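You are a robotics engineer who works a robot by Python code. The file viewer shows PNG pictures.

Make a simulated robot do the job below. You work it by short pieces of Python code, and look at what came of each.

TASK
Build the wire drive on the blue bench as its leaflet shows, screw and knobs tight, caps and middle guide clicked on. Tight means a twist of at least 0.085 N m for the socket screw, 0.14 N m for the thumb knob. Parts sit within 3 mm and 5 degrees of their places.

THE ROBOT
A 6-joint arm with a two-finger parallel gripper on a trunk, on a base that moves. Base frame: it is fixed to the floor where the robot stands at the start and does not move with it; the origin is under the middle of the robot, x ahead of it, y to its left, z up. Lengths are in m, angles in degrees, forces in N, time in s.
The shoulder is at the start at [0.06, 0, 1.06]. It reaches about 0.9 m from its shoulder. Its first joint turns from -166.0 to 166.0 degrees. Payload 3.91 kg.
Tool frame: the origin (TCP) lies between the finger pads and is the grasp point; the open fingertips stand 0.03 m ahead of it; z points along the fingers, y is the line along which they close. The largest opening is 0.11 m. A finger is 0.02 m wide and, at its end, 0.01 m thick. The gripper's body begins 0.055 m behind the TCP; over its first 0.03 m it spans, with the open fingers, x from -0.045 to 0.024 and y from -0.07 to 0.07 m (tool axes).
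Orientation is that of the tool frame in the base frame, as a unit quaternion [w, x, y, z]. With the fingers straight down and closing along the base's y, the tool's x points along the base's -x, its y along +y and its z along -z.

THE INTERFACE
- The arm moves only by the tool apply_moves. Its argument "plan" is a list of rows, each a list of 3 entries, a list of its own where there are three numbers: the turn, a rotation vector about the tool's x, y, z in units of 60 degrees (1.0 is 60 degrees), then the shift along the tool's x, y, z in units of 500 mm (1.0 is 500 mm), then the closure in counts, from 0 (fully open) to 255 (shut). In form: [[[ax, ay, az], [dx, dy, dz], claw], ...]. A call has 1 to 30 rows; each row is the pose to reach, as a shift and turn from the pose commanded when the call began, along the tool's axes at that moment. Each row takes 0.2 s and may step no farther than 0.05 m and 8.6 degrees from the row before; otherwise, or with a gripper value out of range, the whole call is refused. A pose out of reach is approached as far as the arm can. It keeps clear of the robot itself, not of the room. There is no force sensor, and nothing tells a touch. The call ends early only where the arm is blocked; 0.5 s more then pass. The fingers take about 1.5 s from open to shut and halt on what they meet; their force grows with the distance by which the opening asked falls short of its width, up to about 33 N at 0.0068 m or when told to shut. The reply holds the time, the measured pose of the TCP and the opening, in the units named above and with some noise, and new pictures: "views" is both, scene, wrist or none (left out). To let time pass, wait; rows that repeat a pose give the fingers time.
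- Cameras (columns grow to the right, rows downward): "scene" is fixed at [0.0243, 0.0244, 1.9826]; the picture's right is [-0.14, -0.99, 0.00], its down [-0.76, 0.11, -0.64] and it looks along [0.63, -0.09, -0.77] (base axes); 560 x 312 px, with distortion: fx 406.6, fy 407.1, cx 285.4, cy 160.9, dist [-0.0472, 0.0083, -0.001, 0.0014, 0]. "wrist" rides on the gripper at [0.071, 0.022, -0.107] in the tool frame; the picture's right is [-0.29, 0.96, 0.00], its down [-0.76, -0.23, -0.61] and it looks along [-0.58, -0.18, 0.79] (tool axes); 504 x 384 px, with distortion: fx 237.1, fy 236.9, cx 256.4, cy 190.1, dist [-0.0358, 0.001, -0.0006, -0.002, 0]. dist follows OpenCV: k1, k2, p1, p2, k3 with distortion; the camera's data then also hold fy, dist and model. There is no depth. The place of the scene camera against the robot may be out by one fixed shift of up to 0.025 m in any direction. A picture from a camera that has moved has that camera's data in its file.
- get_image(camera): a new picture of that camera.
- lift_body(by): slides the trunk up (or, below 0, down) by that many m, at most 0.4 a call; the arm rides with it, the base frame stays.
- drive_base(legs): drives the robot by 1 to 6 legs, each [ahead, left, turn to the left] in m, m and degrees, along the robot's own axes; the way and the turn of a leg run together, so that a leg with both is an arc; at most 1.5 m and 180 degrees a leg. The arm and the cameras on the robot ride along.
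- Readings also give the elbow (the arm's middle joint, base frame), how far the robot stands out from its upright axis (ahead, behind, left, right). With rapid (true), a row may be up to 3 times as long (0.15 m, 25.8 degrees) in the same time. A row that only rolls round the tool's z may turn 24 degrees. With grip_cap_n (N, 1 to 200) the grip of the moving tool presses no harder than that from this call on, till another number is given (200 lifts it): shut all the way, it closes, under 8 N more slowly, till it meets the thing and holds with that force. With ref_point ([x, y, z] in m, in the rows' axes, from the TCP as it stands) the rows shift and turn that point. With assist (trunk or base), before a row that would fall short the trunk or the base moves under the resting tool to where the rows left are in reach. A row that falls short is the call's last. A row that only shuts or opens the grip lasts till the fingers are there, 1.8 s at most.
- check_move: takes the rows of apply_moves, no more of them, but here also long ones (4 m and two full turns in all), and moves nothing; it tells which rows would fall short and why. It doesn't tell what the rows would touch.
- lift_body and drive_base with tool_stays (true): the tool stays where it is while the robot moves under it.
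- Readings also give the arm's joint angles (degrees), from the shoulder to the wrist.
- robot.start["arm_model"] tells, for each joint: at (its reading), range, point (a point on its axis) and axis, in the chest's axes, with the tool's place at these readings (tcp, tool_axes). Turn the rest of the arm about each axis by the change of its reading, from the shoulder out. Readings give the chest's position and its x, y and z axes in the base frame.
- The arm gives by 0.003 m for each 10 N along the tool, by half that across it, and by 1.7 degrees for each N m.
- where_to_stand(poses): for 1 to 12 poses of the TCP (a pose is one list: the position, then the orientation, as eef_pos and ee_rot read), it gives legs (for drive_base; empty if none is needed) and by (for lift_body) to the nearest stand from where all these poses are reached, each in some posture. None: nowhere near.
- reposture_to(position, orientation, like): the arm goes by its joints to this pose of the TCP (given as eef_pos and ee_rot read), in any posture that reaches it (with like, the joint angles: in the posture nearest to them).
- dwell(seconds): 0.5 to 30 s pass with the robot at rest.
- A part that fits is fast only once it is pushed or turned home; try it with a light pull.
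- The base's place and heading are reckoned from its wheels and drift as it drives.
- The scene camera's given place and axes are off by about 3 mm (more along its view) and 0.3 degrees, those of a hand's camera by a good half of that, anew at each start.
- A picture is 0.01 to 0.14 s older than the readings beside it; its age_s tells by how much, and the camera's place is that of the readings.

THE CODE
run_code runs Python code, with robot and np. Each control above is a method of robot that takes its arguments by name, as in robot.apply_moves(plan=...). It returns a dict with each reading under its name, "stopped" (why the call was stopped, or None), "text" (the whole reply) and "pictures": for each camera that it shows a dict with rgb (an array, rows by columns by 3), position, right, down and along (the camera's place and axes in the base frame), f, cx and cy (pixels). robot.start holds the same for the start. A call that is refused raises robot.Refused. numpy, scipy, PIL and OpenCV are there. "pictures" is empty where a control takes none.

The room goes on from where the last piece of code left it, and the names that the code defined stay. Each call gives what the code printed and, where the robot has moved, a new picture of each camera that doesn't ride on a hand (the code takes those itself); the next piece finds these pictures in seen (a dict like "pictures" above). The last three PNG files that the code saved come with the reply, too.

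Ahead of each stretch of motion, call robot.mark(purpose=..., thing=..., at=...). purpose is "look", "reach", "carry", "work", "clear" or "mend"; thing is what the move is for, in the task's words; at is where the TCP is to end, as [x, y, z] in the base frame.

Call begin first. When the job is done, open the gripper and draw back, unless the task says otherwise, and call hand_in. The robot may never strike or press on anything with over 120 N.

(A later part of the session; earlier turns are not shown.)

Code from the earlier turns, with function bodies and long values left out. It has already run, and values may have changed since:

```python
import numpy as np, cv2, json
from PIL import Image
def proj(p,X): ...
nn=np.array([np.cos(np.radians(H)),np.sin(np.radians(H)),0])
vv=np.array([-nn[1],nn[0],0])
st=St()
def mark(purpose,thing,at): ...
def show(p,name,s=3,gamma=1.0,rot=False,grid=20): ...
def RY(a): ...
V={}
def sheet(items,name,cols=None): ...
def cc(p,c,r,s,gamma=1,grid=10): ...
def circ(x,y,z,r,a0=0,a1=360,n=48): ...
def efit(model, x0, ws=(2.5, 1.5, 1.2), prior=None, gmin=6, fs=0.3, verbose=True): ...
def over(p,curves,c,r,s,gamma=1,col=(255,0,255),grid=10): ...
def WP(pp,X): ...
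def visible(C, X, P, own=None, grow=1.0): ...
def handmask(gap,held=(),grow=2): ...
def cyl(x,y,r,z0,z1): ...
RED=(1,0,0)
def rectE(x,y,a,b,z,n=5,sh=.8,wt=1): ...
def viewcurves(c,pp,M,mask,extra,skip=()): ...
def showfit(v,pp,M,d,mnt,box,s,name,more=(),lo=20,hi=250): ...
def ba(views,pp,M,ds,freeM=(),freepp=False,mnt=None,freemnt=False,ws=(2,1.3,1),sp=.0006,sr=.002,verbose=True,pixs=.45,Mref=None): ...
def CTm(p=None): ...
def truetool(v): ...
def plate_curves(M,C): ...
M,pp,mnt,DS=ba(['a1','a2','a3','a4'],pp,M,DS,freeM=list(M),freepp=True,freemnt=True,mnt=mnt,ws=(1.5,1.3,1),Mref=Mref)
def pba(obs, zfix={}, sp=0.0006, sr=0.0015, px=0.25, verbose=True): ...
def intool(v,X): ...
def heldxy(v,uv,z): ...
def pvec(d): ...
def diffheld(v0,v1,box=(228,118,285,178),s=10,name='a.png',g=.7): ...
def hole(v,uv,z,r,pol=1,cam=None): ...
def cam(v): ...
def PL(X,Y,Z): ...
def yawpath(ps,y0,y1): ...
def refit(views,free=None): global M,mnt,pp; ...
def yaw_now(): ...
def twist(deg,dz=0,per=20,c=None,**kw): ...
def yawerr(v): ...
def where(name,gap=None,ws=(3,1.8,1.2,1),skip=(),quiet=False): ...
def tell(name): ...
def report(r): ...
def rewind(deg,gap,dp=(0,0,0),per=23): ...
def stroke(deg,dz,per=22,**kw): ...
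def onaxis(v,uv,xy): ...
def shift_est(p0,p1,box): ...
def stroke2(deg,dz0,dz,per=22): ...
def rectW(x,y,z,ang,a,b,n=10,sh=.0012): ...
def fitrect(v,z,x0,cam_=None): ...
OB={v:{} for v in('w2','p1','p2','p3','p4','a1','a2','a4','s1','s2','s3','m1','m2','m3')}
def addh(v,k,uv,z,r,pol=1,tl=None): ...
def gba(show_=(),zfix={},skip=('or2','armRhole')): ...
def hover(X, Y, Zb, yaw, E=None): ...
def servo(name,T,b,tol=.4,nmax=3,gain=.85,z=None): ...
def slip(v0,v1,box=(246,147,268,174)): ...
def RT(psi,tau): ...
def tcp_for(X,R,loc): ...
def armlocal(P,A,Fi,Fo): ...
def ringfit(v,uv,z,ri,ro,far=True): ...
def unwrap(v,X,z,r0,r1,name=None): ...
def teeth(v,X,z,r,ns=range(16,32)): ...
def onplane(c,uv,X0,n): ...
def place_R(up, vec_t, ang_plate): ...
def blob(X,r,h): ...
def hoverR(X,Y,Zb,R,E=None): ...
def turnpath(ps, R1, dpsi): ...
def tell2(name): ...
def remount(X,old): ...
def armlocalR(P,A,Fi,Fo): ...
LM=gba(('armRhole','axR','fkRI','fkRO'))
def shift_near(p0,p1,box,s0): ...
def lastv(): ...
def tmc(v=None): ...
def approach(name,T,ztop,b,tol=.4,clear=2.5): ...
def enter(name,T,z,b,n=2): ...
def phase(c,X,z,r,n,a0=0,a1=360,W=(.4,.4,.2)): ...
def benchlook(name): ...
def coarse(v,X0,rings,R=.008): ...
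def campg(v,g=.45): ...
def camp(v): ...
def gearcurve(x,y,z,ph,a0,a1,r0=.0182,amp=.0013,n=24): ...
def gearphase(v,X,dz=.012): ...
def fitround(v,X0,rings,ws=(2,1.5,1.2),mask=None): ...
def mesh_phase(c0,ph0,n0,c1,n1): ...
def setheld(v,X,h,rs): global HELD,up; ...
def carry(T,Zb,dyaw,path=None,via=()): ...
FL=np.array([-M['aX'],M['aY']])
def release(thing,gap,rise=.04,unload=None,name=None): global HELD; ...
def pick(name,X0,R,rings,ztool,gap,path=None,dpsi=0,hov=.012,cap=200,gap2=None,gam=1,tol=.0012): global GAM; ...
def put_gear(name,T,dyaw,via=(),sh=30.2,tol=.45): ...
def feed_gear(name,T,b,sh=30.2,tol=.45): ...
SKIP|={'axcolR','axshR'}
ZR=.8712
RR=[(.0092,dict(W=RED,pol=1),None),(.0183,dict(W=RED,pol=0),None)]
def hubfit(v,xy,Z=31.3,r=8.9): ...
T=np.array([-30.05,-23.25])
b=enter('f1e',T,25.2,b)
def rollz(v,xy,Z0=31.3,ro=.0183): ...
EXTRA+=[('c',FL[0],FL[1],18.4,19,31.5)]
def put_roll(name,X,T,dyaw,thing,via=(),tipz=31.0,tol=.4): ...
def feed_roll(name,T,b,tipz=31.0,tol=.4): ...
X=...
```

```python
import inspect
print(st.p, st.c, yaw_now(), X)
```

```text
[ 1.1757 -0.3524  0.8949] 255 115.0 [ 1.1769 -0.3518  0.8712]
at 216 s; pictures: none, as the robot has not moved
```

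```python
b=put_roll('f2',X,(29.85,-23.25),10,'grey feed roll',via=[st.p+[0,0,.075]+.09*vv])
print(b)
Image.fromarray(V[lastv()]['rgb']).resize((1260,960),Image.LANCZOS).save('a.png')
```

```text
f2a tool [ 30.28 -22.53  87.08] true-cmd [2.6  1.69 1.93] tilt [ 0.26 -0.37] yawerr 0.06 d [-0.5 -0.5 -0. ] HELD [ 31.34 -22.39  50.73]
f2b tool [ 28.73 -23.31  70.13] true-cmd [1.99 1.33 1.41] tilt [ 0.33 -0.42] yawerr 0.03 d [1.  0.9 1.1] HELD [ 29.85 -23.2   33.78]
f2c tool [ 28.45 -22.98  64.65] true-cmd [1.7  1.7  1.41] tilt [ 0.22 -0.42] yawerr 0.01 d [-0.6  0.1 -1.2] HELD [ 29.49 -22.87  28.3 ]
   z lag -0.0
f2e tool [ 28.38 -23.1   62.31] true-cmd [1.42 1.81 2.72] tilt [ 0.17 -0.28] yawerr 0.00 d [-0.2  0.3 -0.4] HELD [ 29.39 -22.9   25.96]
   z lag 1.31
[ 29.3901 -22.8968  25.9576]
Traceback (most recent call last):
  File "code107", line 3, in <module>
    Image.fromarray(V[lastv()]['rgb']).resize((1260,960),Image.LANCZOS).save('a.png')
    ~~~~~~~~~~~~~~~^^^^^^^^^^^^^^^^^^^
TypeError: Cannot handle this data type: (1, 1, 3), <f4
at 223 s; pictures: scene
```

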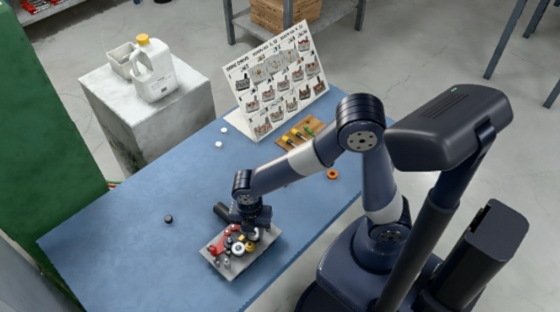

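```python
show('f2e','a.png') if False else None
Image.fromarray(np.clip(V['f2e']['rgb'],0,255).astype('uint8')).resize((1260,960),Image.LANCZOS).save('a.png')
```

```text
at 223 s; pictures: a.png
```

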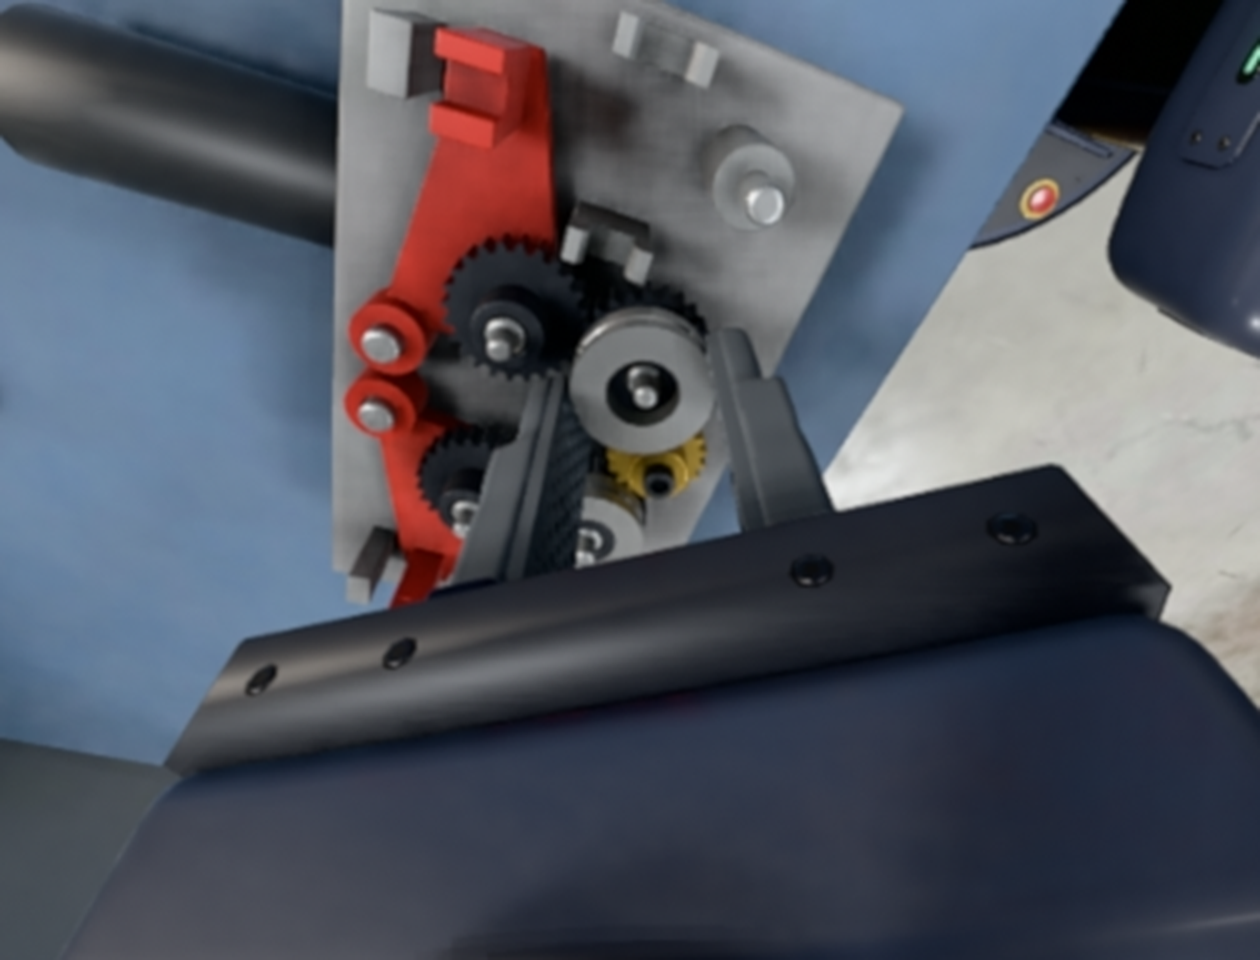

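```python
T=np.array([29.85,-23.25])
release('grey feed roll',.0415,rise=.045,unload=0,name='f2r')
Image.fromarray(rollz('f2r',T)).save('a.png')
show(V['f2r'],'b.png',3)
```

```text
f2r tool [ 28.42 -23.46 106.86] true-cmd [1.46 1.45 2.28] tilt [ 0.22 -0.21] yawerr 0.00 d [0.9 0.6 1.1]
f2r at Z0 [ 30.   -22.91  31.3 ] [ 9.38 18.42] on axis [ 29.76 -22.99  30.69]
at 225 s; pictures: scene, a.png, b.png
```

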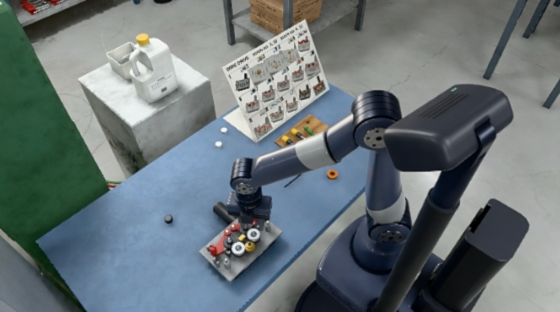

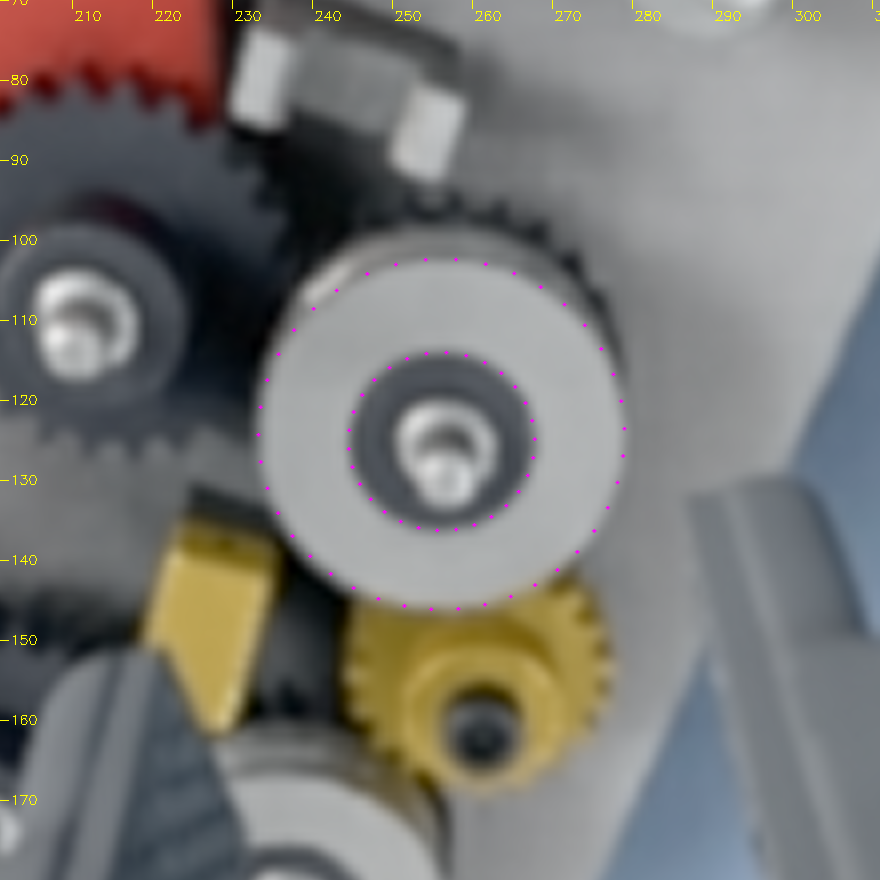

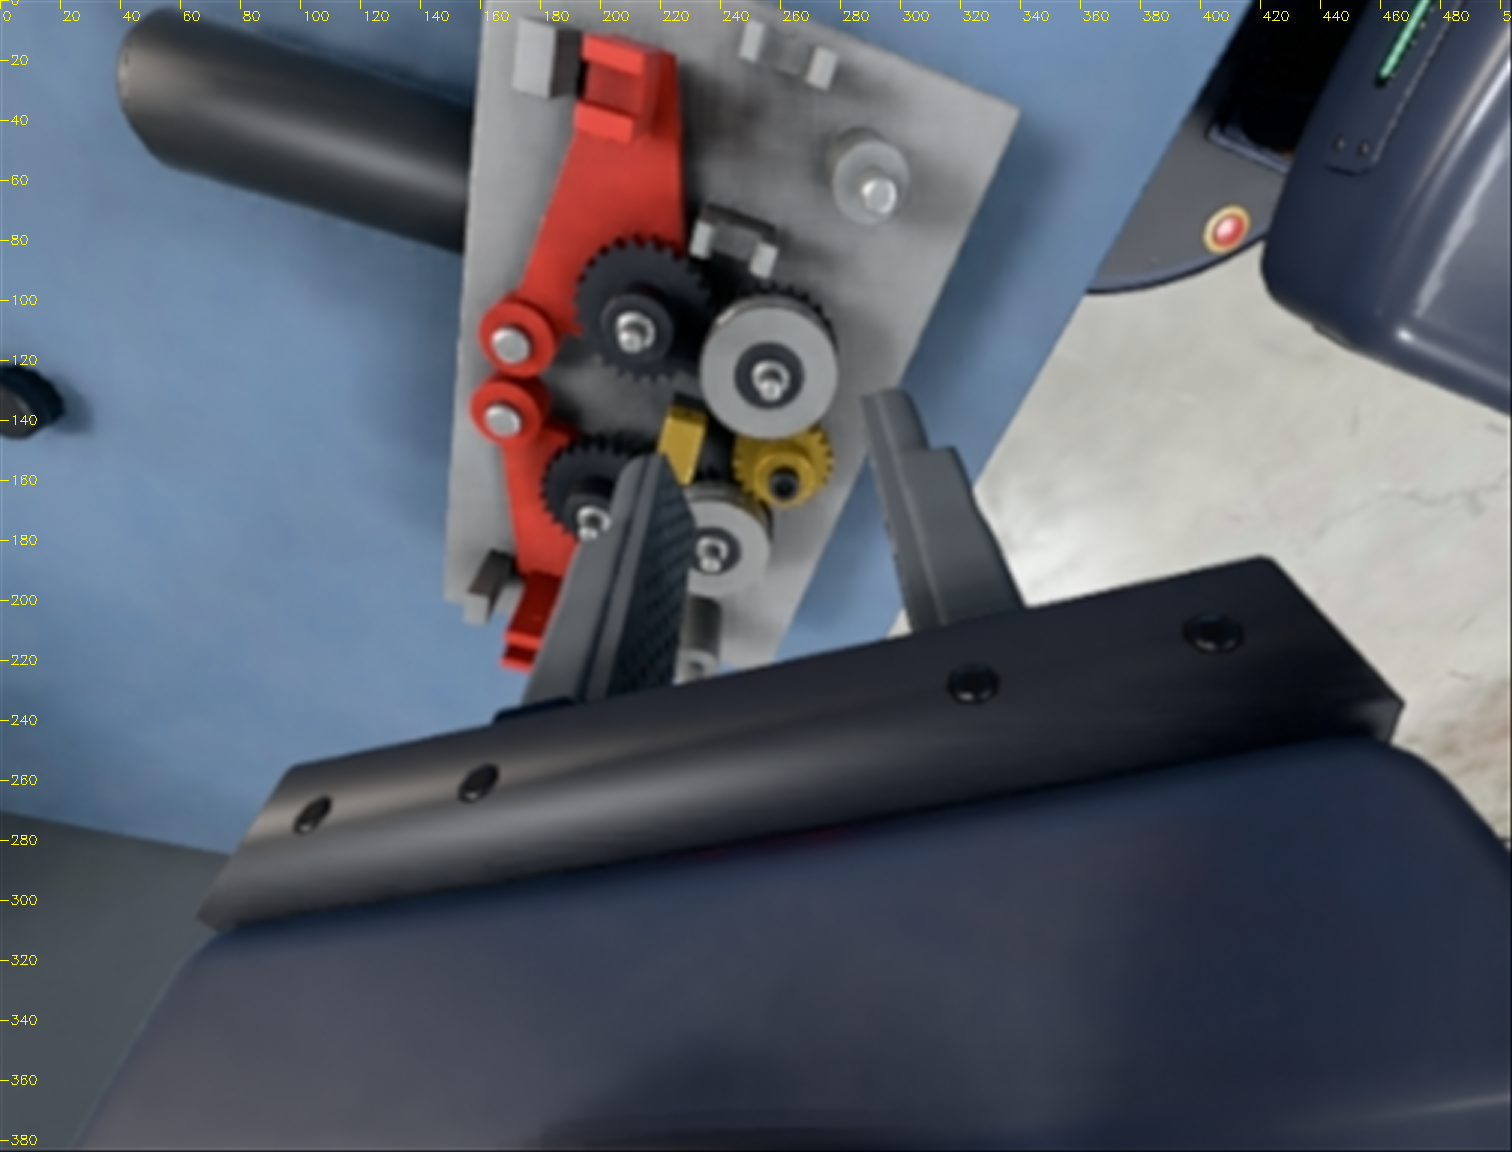

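```python
EXTRA+=[('c',29.9,-23.3,18.4,19,31.5)]
print(EXTRA,SKIP)
print([k for k in V][-40:])
ims=[]
for v in ['f2r','f2e','f2c','f2b','f2a']:
    ims.append(hubfit(v,(31.5,13.5)))
for v in ['f1r','f2r']:
    try: ims.append(hubfit(v,(-30.2,14.4)))
    except Exception as e: print(e)
sheet(ims,'a.png')
print(RR)
```

```text
[('c', 0, np.float64(-37.32112781150207), 15.3, 8, 19.5), ('c', 0, np.float64(-37.32112781150207), 9, 8, 27.7), ('c', 0, np.float64(-37.32112781150207), 4.5, 8, 35), ('b', 0, np.float64(-4.948194014712022), 10, 5.5, 15, 29.2), ('c', -12, 47, 10.5, 0, 15), ('c', -30, 13, 4.5, 0, 38), ('c', -30, 13, 11, 0, 8.5), ('b', -81.8, 27, 9, 7, 0, 42.5), ('c', -50, 25, 14, 0, 8.5), ('c', -65, 26, 11, 0, 8.5), ('c', -28, 34, 12, 0, 8.5), ('c', 12, 47, 10.5, 0, 15), ('c', 30, 13, 4.5, 0, 38), ('c', 30, 13, 11, 0, 8.5), ('b', 81.8, 27, 9, 7, 0, 42.5), ('c', 50, 25, 14, 0, 8.5), ('c', 65, 26, 11, 0, 8.5), ('c', 28, 34, 12, 0, 8.5), ('c', np.float64(-29.943779063126573), np.float64(-23.532041640062957), 19.7, 8, 19.6), ('c', np.float64(-29.943779063126573), np.float64(-23.532041640062957), 9, 8, 31.6), ('c', np.float64(29.943779063126573), np.float64(-23.532041640062957), 19.7, 8, 19.6), ('c', np.float64(29.943779063126573), np.float64(-23.532041640062957), 9, 8, 31.6), ('c', np.float64(-30.4), np.float64(14.2), 19.7, 8, 19.6), ('c', np.float64(-30.4), np.float64(14.2), 9, 8, 31.6), ('c', np.float64(31.0), np.float64(13.4), 19.7, 8, 19.6), ('c', np.float64(31.0), np.float64(13.4), 9, 8, 31.6), ('c', np.float64(-29.943779063126573), np.float64(-23.532041640062957), 18.4, 19, 31.5), ('c', 29.9, -23.3, 18.4, 19, 31.5)] {'axcolR', 'axshR', 'shaft', 'mid', 'axcolL', 'axshL'}
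['g3a', 'g3b', 'g3b_0', 'g3b_1', 'g3b_2', 'g3c', 'g3e', 'g3f', 'g3r', 'g4h', 'g4d', 'g4g', 'g4a', 'g4b', 'g4b_0', 'g4b_1', 'g4c', 'g4e', 'g4m', 'g4n', 'g4o', 'g4r', 'f1h', 'f1d', 'f1g', 'f1a', 'f1b', 'f1b_0', 'f1b_1', 'f1c', 'f1e', 'f1r', 'f2h', 'f2d', 'f2g', 'f2a', 'f2b', 'f2c', 'f2e', 'f2r']
f2r [31.53 13.37 31.3 ] 9.34
f2e [31.44 13.44 31.3 ] 9.3
f2c [31.29 13.5  31.3 ] 9.4
f2b [31.35 13.45 31.3 ] 9.39
f2a [31.57 13.48 31.3 ] 9.26
f1r [-29.63  13.13  31.3 ] 8.26
f2r [-30.22  14.24  31.3 ] 9.57
[(0.0092, {'W': (1, 0, 0), 'pol': 1}, None), (0.0183, {'W': (1, 0, 0), 'pol': 0}, None)]
at 225 s; pictures: a.png
```

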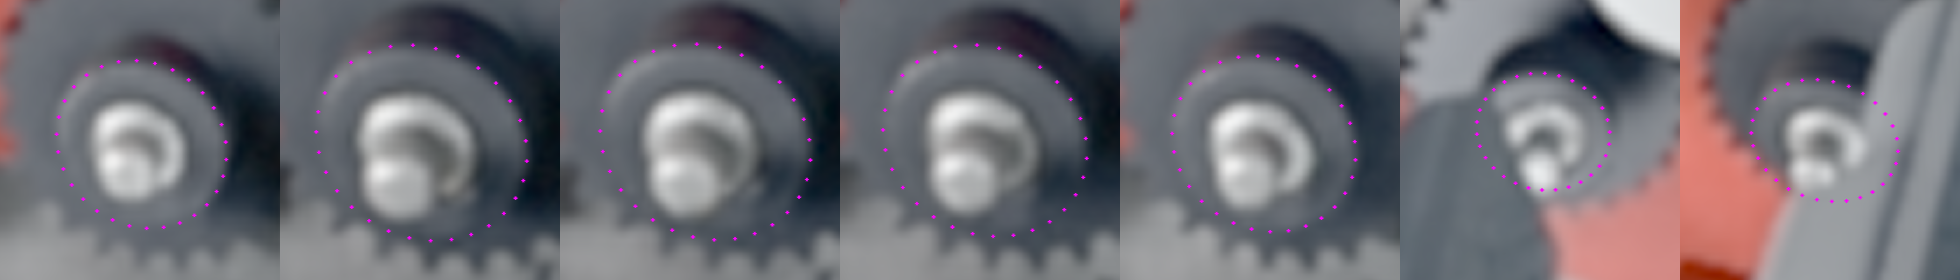

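```python
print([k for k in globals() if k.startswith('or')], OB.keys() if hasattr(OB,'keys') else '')
X0=np.array([.8548,-.2515,ZR])
def inpath(X0,h=.075,back=.06):
    d=st.p-X0;d[2]=0;d/=np.linalg.norm(d)
    return [X0+d*(back+.10)+[0,0,h+.04],X0+d*back*.6+[0,0,h]]
mark('reach','orange pressure roll',X0+[0,0,.0243])
X=pick('o1',X0,RY(125),RR,.0243,.048,path=inpath(X0),dpsi=0)
print(X,st.last['finger_gap'])
```

```text
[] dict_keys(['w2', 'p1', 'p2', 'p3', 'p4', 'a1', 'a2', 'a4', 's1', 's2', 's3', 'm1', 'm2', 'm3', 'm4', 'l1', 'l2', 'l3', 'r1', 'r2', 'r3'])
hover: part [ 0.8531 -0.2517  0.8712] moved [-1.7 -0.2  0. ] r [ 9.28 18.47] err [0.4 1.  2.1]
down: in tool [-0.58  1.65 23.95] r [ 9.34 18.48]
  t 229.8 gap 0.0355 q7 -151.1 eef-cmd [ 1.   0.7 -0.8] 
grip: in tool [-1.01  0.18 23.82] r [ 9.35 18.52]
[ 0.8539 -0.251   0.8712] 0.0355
at 230 s; pictures: scene, a.png
```

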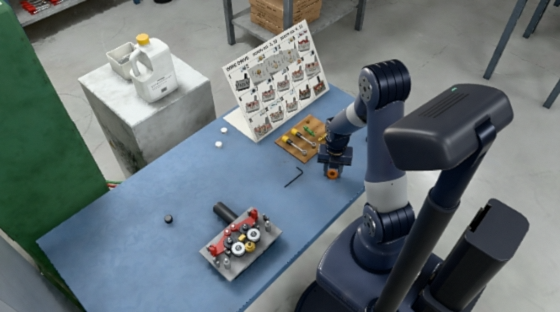

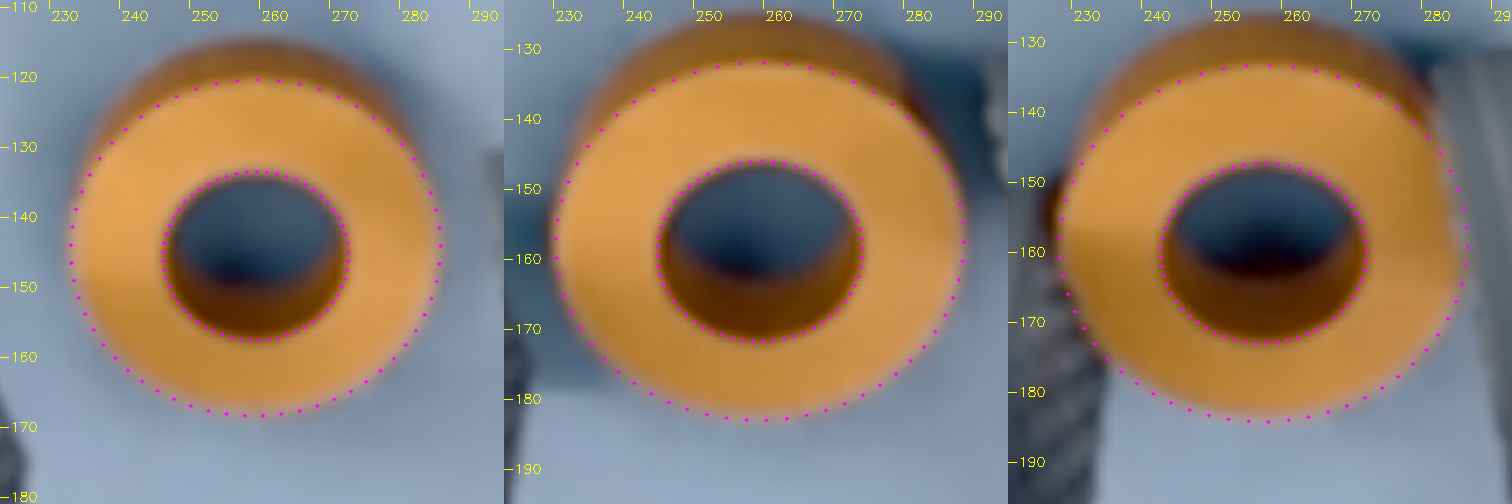

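```python
T=np.array([-30.2,14.35])
setheld('o1g',X,.012,[(.0186,0,.012)])
mark('carry','orange pressure roll',PL(T[0],T[1],62))
carry(T,50,0,via=[st.p+[0,0,.07]+.05*vv]);b=where('o1a')
show(V['o1a'],'a.png',3)
sheet([hubfit('o1a',T)],'b.png')
```

```text
o1a tool [-31.3   13.88  83.97] true-cmd [-0.45 -0.67 -0.65] tilt [ 0.3  -0.28] yawerr 0.03 d [ 0.5 -0.9 -0.3] HELD [-31.93  13.03  48.15]
o1a [-30.7   13.28  31.3 ] 7.85
at 233 s; pictures: scene, a.png, b.png
```

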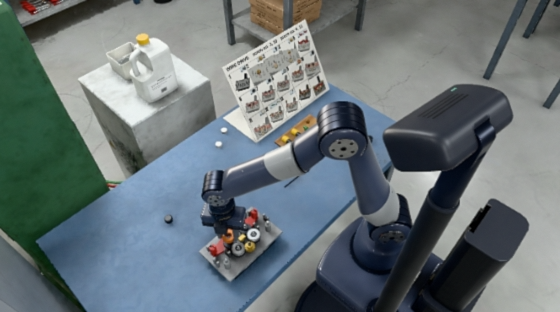

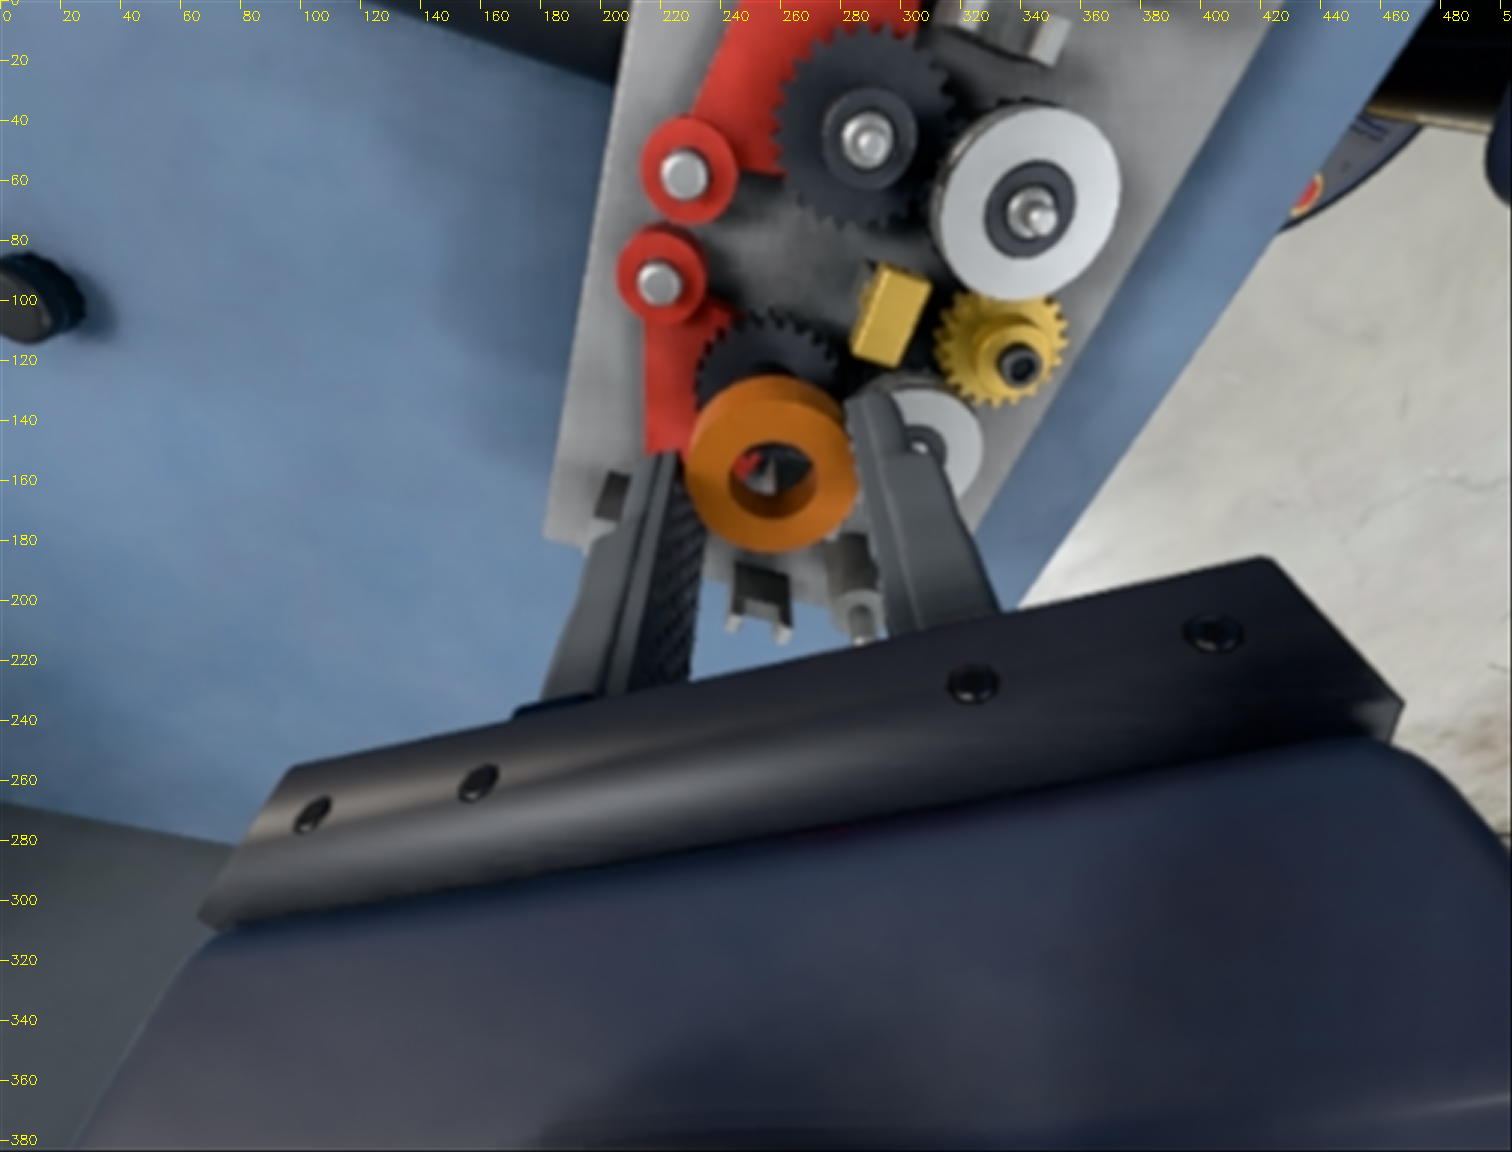

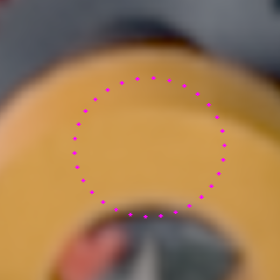

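```python
b=feed_roll('o1',T,b,tipz=32.3)
show(V[lastv()],'a.png',3)
```

```text
o1b tool [-28.85  16.04  70.13] true-cmd [0.93 0.67 0.4 ] tilt [ 0.58 -0.39] yawerr 0.01 d [-0.2 -0.4 -0.3] HELD [-29.3   15.11  34.31]
o1b_0 tool [-29.54  15.44  69.52] true-cmd [0.91 0.65 0.5 ] tilt [ 0.51 -0.35] yawerr -0.01 d [ 1.7  0.4 -0.3] HELD [-30.04  14.54  33.7 ]
o1c tool [-29.89  15.45  64.55] true-cmd [0.66 0.77 0.93] tilt [ 0.52 -0.44] yawerr -0.01 d [-0.2 -0.6 -0.2] HELD [-30.38  14.5   28.74]
   z lag 0.44
o1e tool [-29.11  15.19  62.82] true-cmd [1.34 0.6  1.45] tilt [ 0.5  -0.46] yawerr -0.01 d [-0.9 -0.3  0. ] HELD [-29.61  14.22  27.01]
   z lag 0.52
at 237 s; pictures: scene, a.png
```

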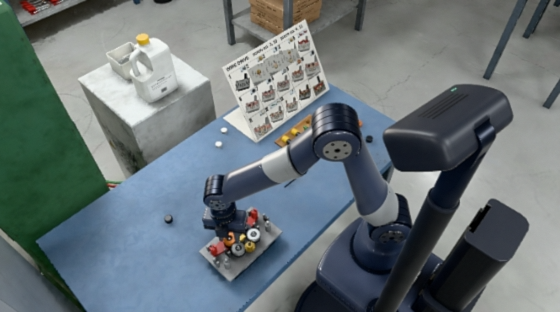

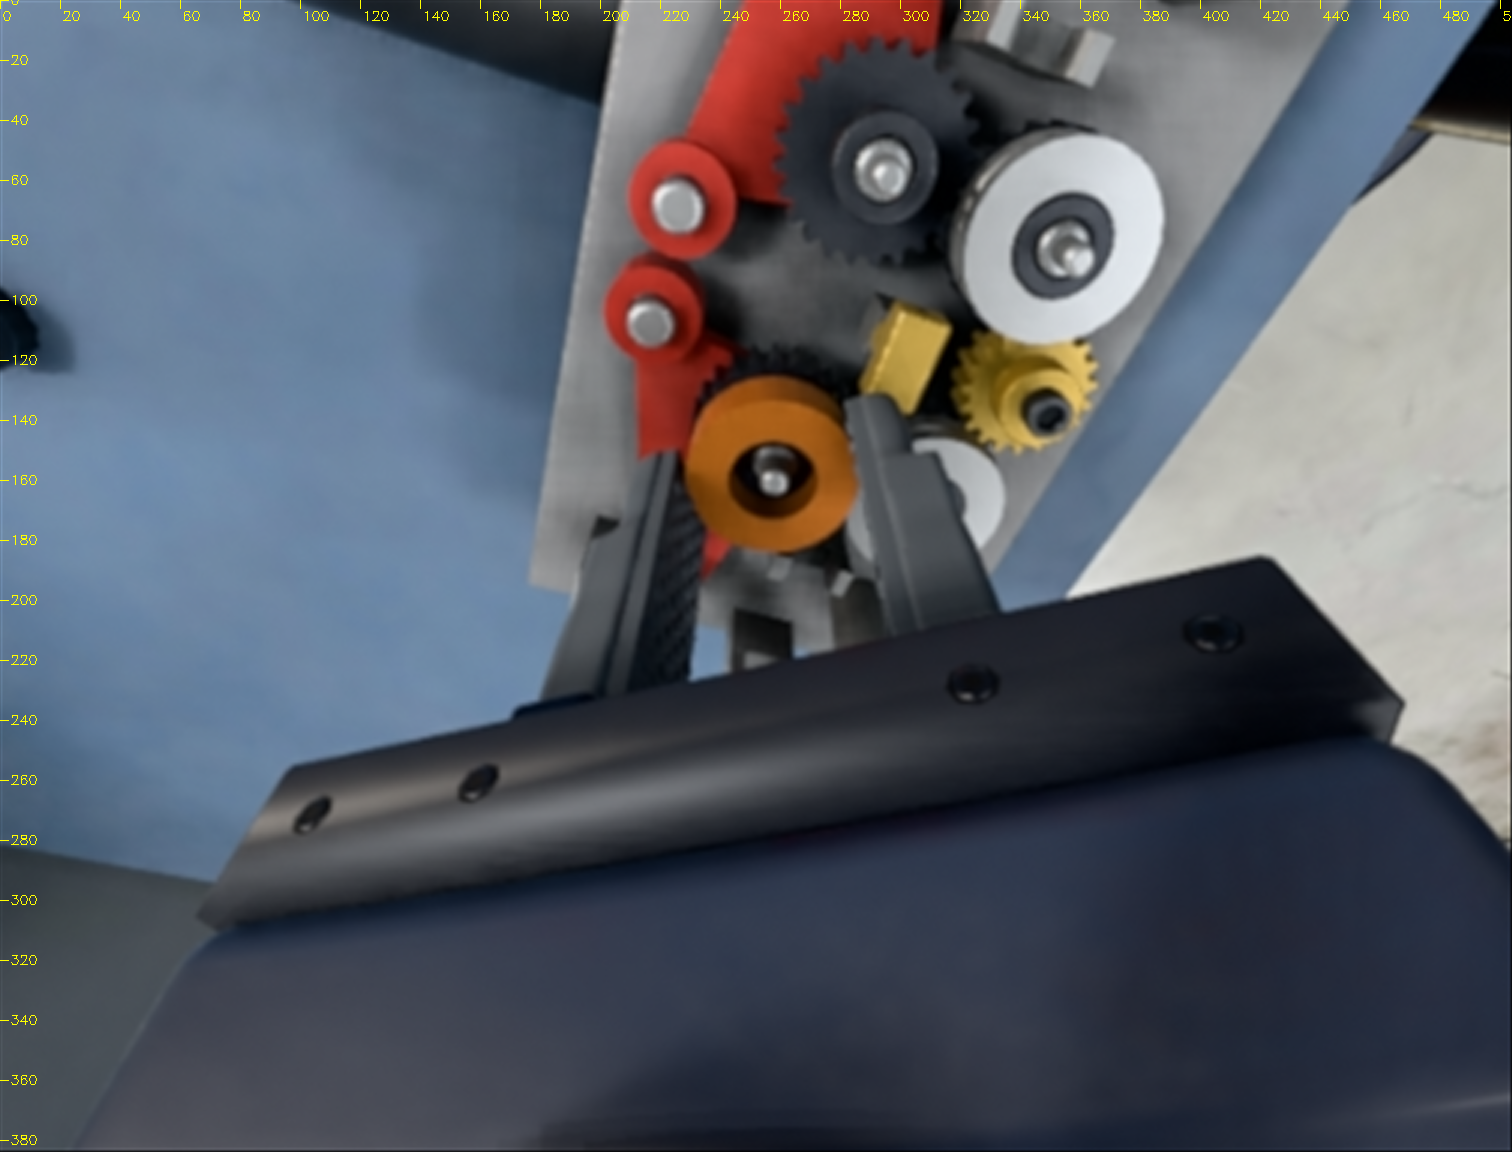

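```python
release('orange pressure roll',.0415,rise=.045,unload=0,name='o1r')
Image.fromarray(rollz('o1r',T)).save('a.png')
sheet([hubfit(v,(31.5,13.5)) for v in ['o1a','o1b','o1e','o1r']],'b.png')
for v in ['o1a','o1b','o1e','o1r']: rollz(v,(29.9,-23.3))
```

```text
o1r tool [-28.7   15.98 108.95] true-cmd [1.75 1.39 2.59] tilt [ 0.49 -0.37] yawerr -0.01 d [-0.1  0.4 -0.9]
o1r at Z0 [-29.31  14.4   31.3 ] [ 9.3  18.43] on axis [-30.11  14.11  29.23]
o1a [31.44 13.49 31.3 ] 9.36
o1b [31.32 13.52 31.3 ] 9.27
o1e [31.43 13.54 31.3 ] 9.26
o1r [31.43 13.36 31.3 ] 9.31
o1a at Z0 [ 30.2  -23.05  31.3 ] [ 9.44 18.41] on axis [ 30.16 -23.34  30.53]
o1b at Z0 [ 30.16 -22.99  31.3 ] [ 9.42 18.4 ] on axis [ 30.09 -23.34  30.5 ]
o1e at Z0 [ 30.2  -22.99  31.3 ] [ 9.44 18.39] on axis [ 30.13 -23.34  30.52]
o1r at Z0 [ 30.16 -23.05  31.3 ] [ 9.41 18.37] on axis [ 30.1  -23.34  30.46]
at 238 s; pictures: scene, a.png, b.png
```

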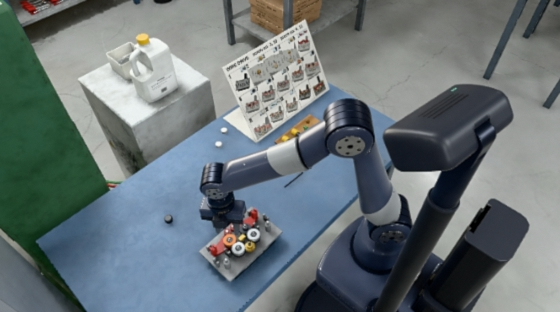

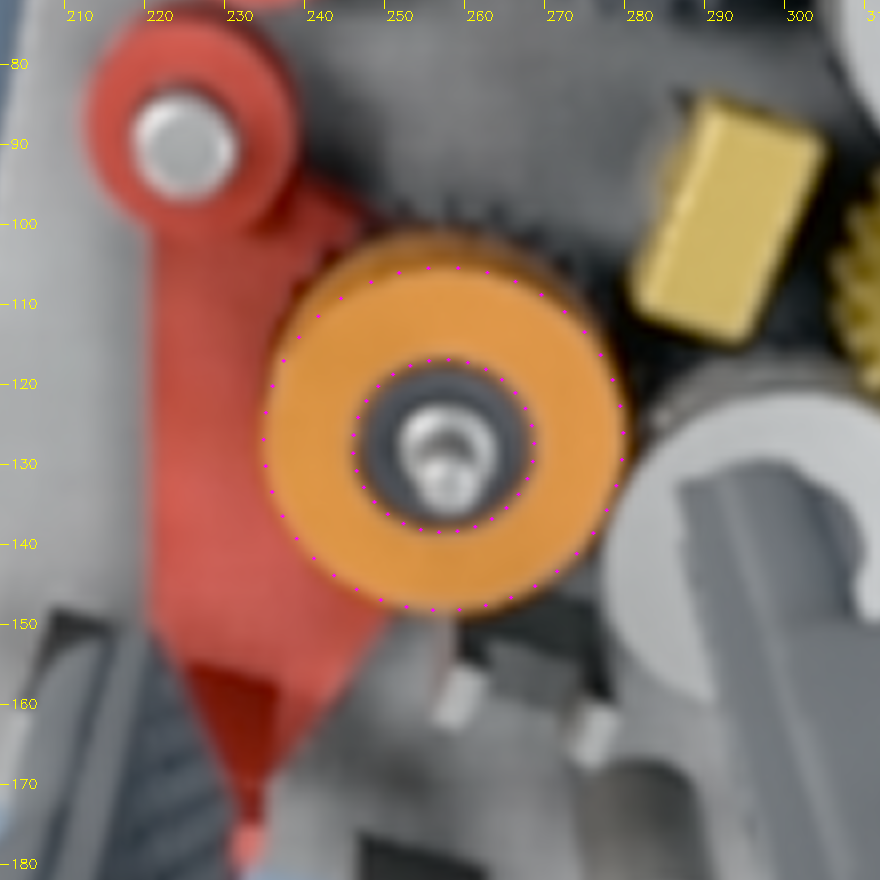

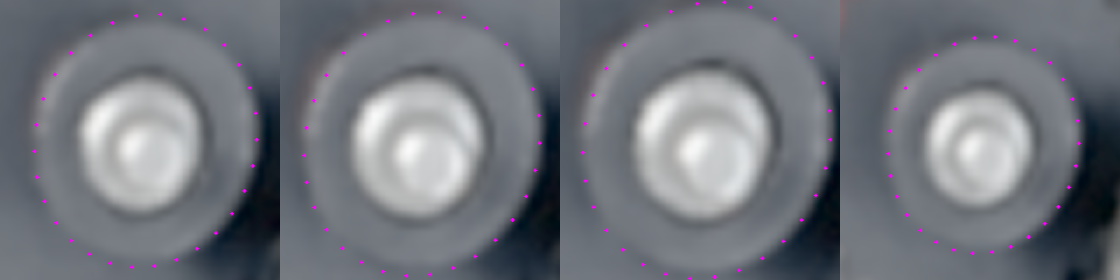

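```python
EXTRA+=[('c',-29.6,14.4,18.4,19,31.5)]
X0=np.array([1.0838,-.4001,ZR])
mark('reach','orange pressure roll',X0+[0,0,.0243])
X=pick('o2',X0,RY(115),RR,.0243,.048,path=inpath(X0),dpsi=-10)
print(X,st.last['finger_gap']);show(V['o2h'],'b.png',3)
```

```text
hover: part [ 1.082  -0.3993  0.8712] moved [-1.8  0.8  0. ] r [ 9.27 18.51] err [1.1 1.5 0.9]
down: in tool [-0.44  1.68 24.15] r [ 9.37 18.58]
  t 244.5 gap 0.0348 q7 -162.8 eef-cmd [ 0.8 -0.2  1.4] 
grip: in tool [ 0.64  0.16 24.34] r [ 9.35 18.54]
[ 1.0834 -0.4001  0.8712] 0.0348
at 245 s; pictures: scene, a.png, b.png
```

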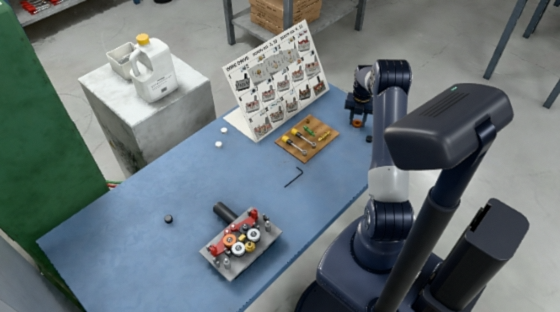

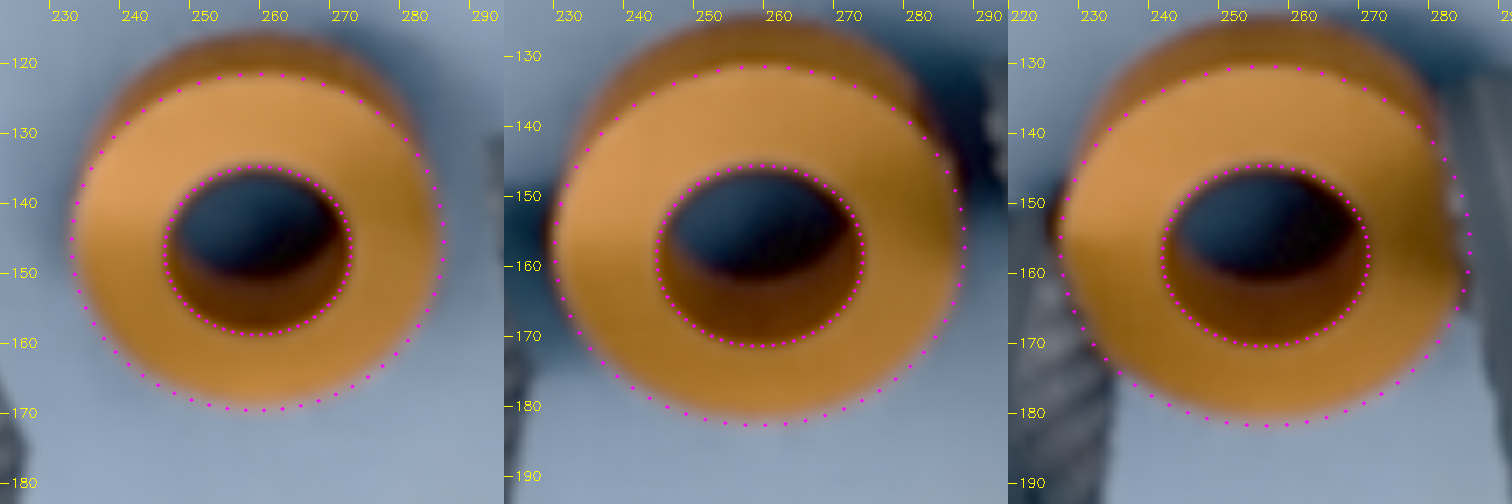

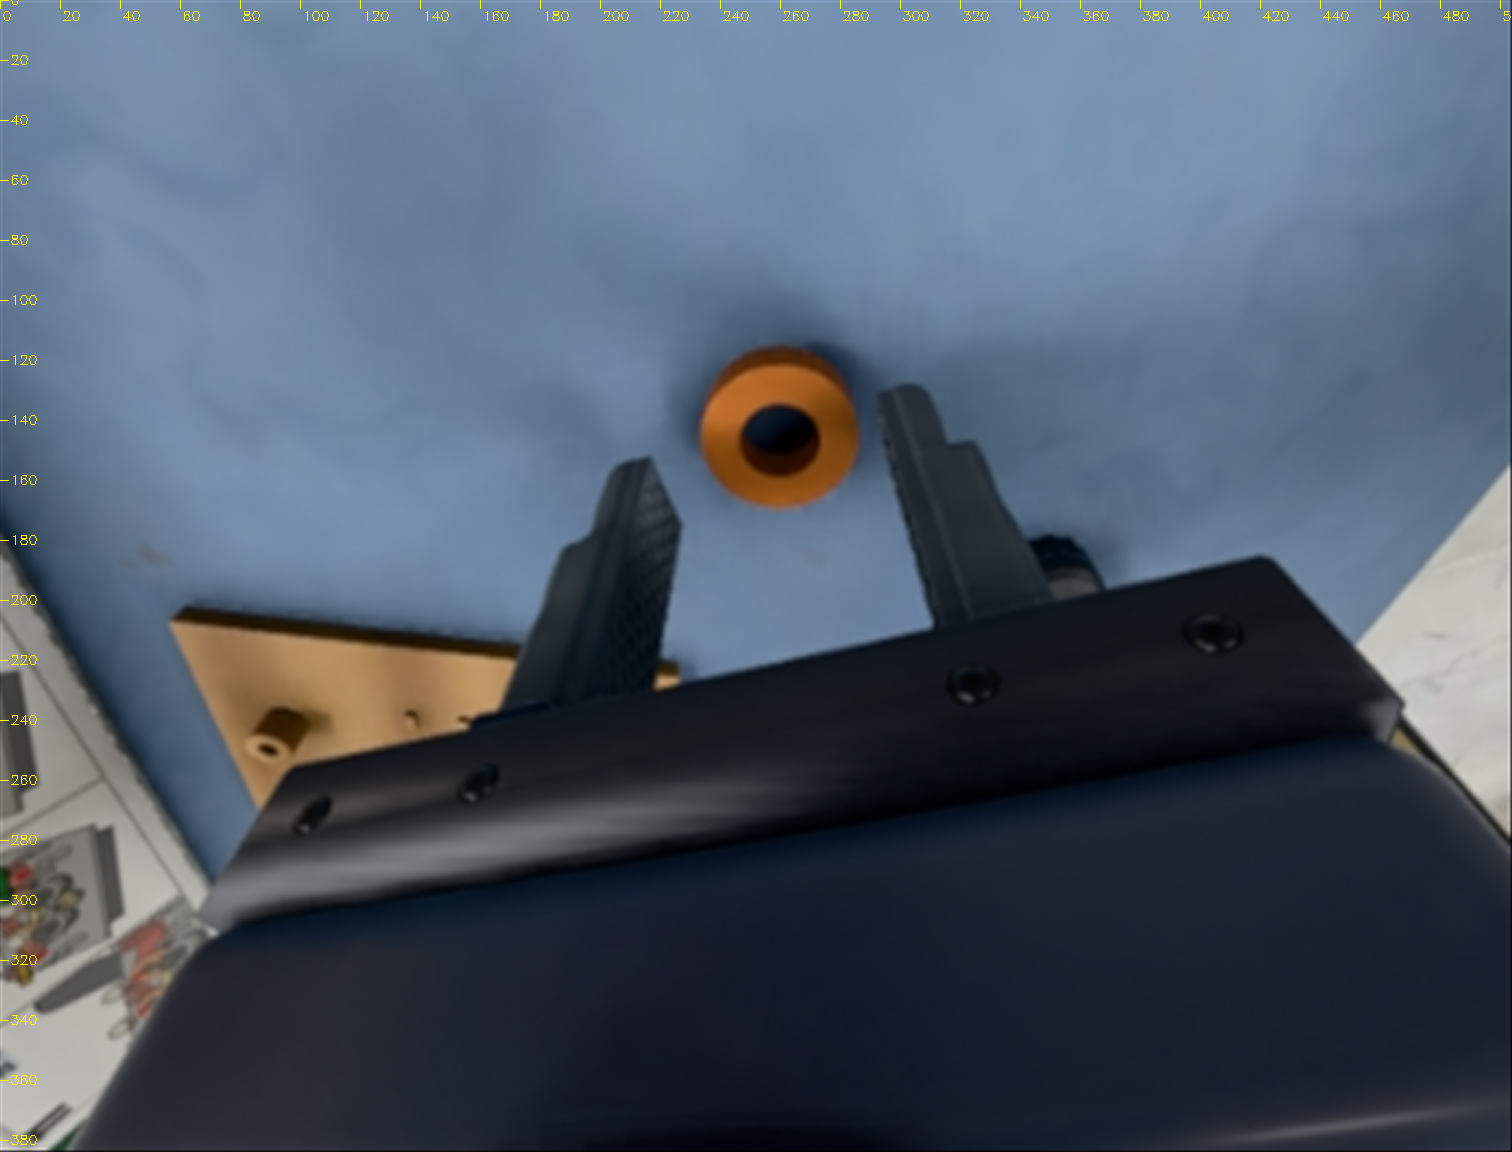

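```python
T=np.array([31.6,13.85])
b=put_roll('o2',X,T,10,'orange pressure roll',via=[st.p+[0,0,.075]+.07*vv],tipz=32.3,tol=.35)
print(b);show(V[lastv()],'a.png',3)
```

```text
o2a tool [30.69 15.59 86.56] true-cmd [0.9  2.47 1.42] tilt [-0.27 -0.36] yawerr -0.15 d [-0.6  0.7  0.2] HELD [31.14 15.65 50.22]
o2b tool [31.07 13.91 70.06] true-cmd [0.94 1.84 1.04] tilt [-0.27 -0.37] yawerr -0.14 d [0.8 0.5 0.1] HELD [31.51 13.96 33.71]
o2c tool [30.39 13.56 65.31] true-cmd [0.21 1.56 1.7 ] tilt [-0.2  -0.35] yawerr -0.18 d [ 0.2 -0.3 -0.2] HELD [30.89 13.63 28.96]
   z lag 0.66
o2e tool [30.93 13.25 62.72] true-cmd [0.32 1.12 2.12] tilt [-0.19 -0.36] yawerr -0.15 d [ 0.9 -0.7 -0.4] HELD [31.43 13.31 26.37]
   z lag 0.42
[31.4291 13.3138 26.3701]
at 252 s; pictures: scene, a.png
```

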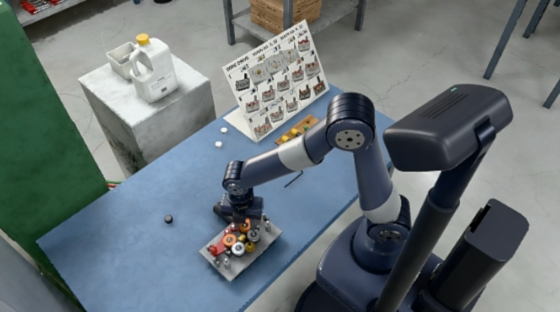

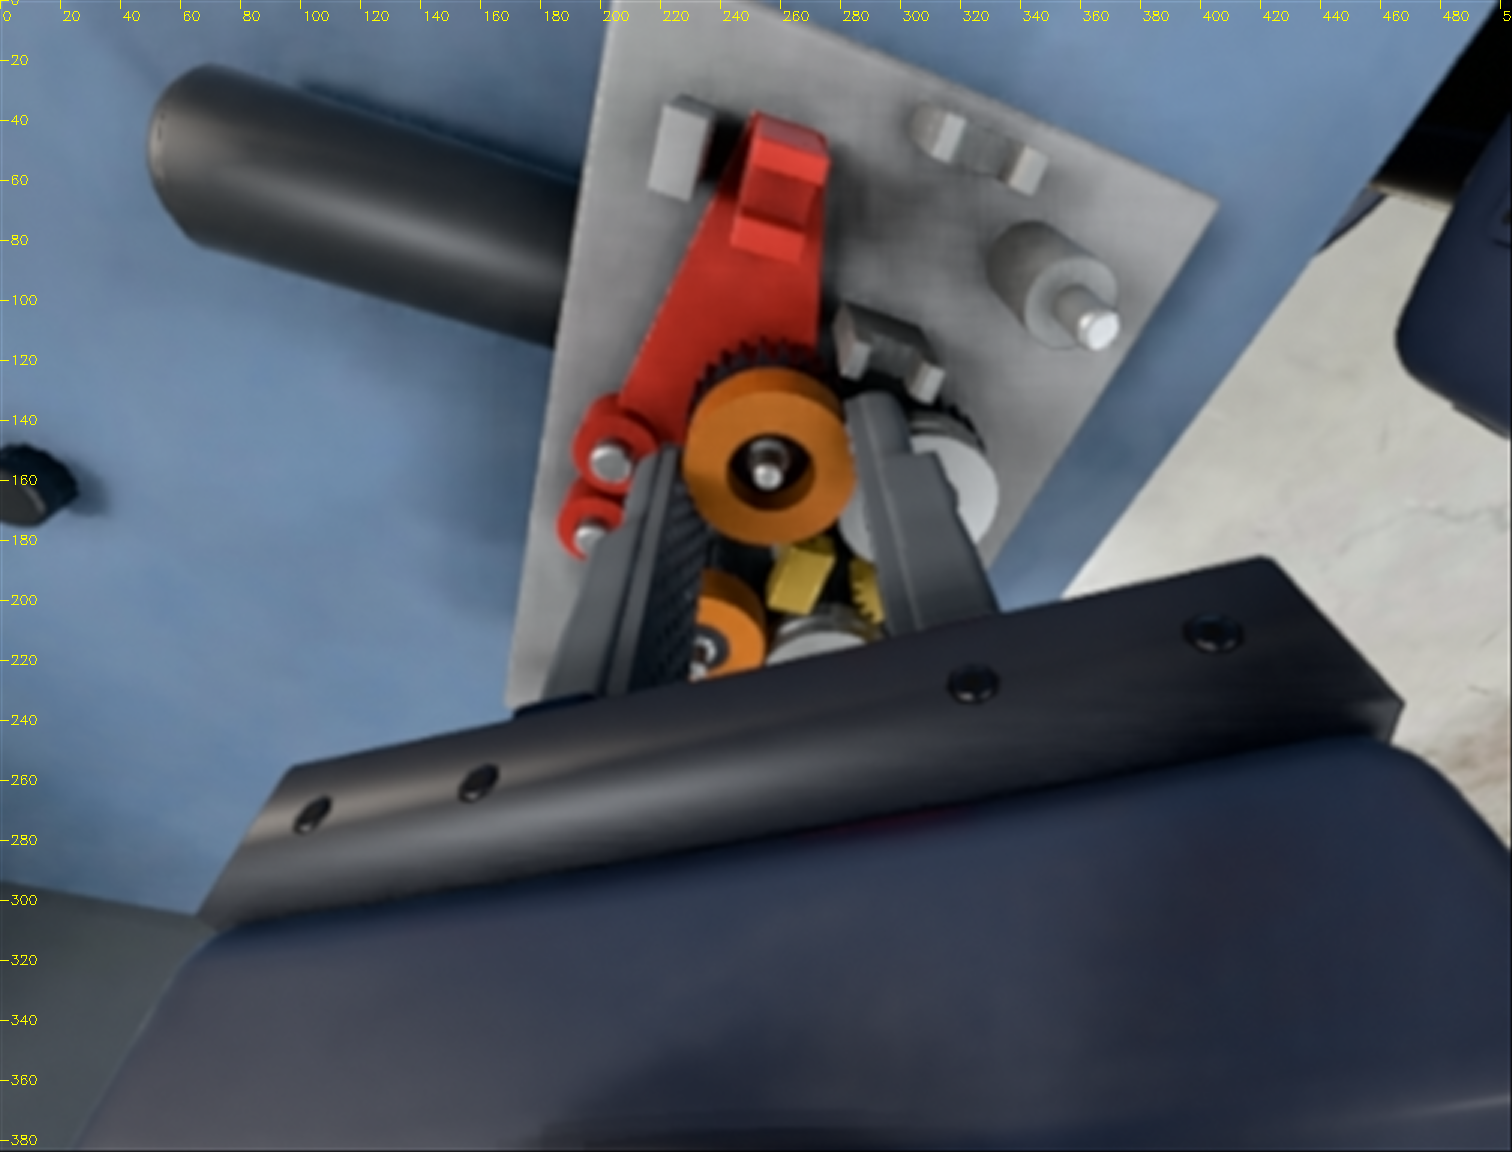

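```python
release('orange pressure roll',.0415,rise=.045,unload=0,name='o2r')
Image.fromarray(rollz('o2r',T)).save('a.png')
EXTRA+=[('c',31.4,13.5,18.4,19,31.5)]
show(V['o2r'],'b.png',3)
```

```text
o2r tool [ 31.61  12.83 107.61] true-cmd [1.   0.7  2.02] tilt [-0.12 -0.35] yawerr -0.12 d [1.4 0.9 0.1]
o2r at Z0 [30.97 13.42 31.3 ] [ 9.3  18.44] on axis [31.67 13.65 33.05]
at 253 s; pictures: scene, a.png, b.png
```

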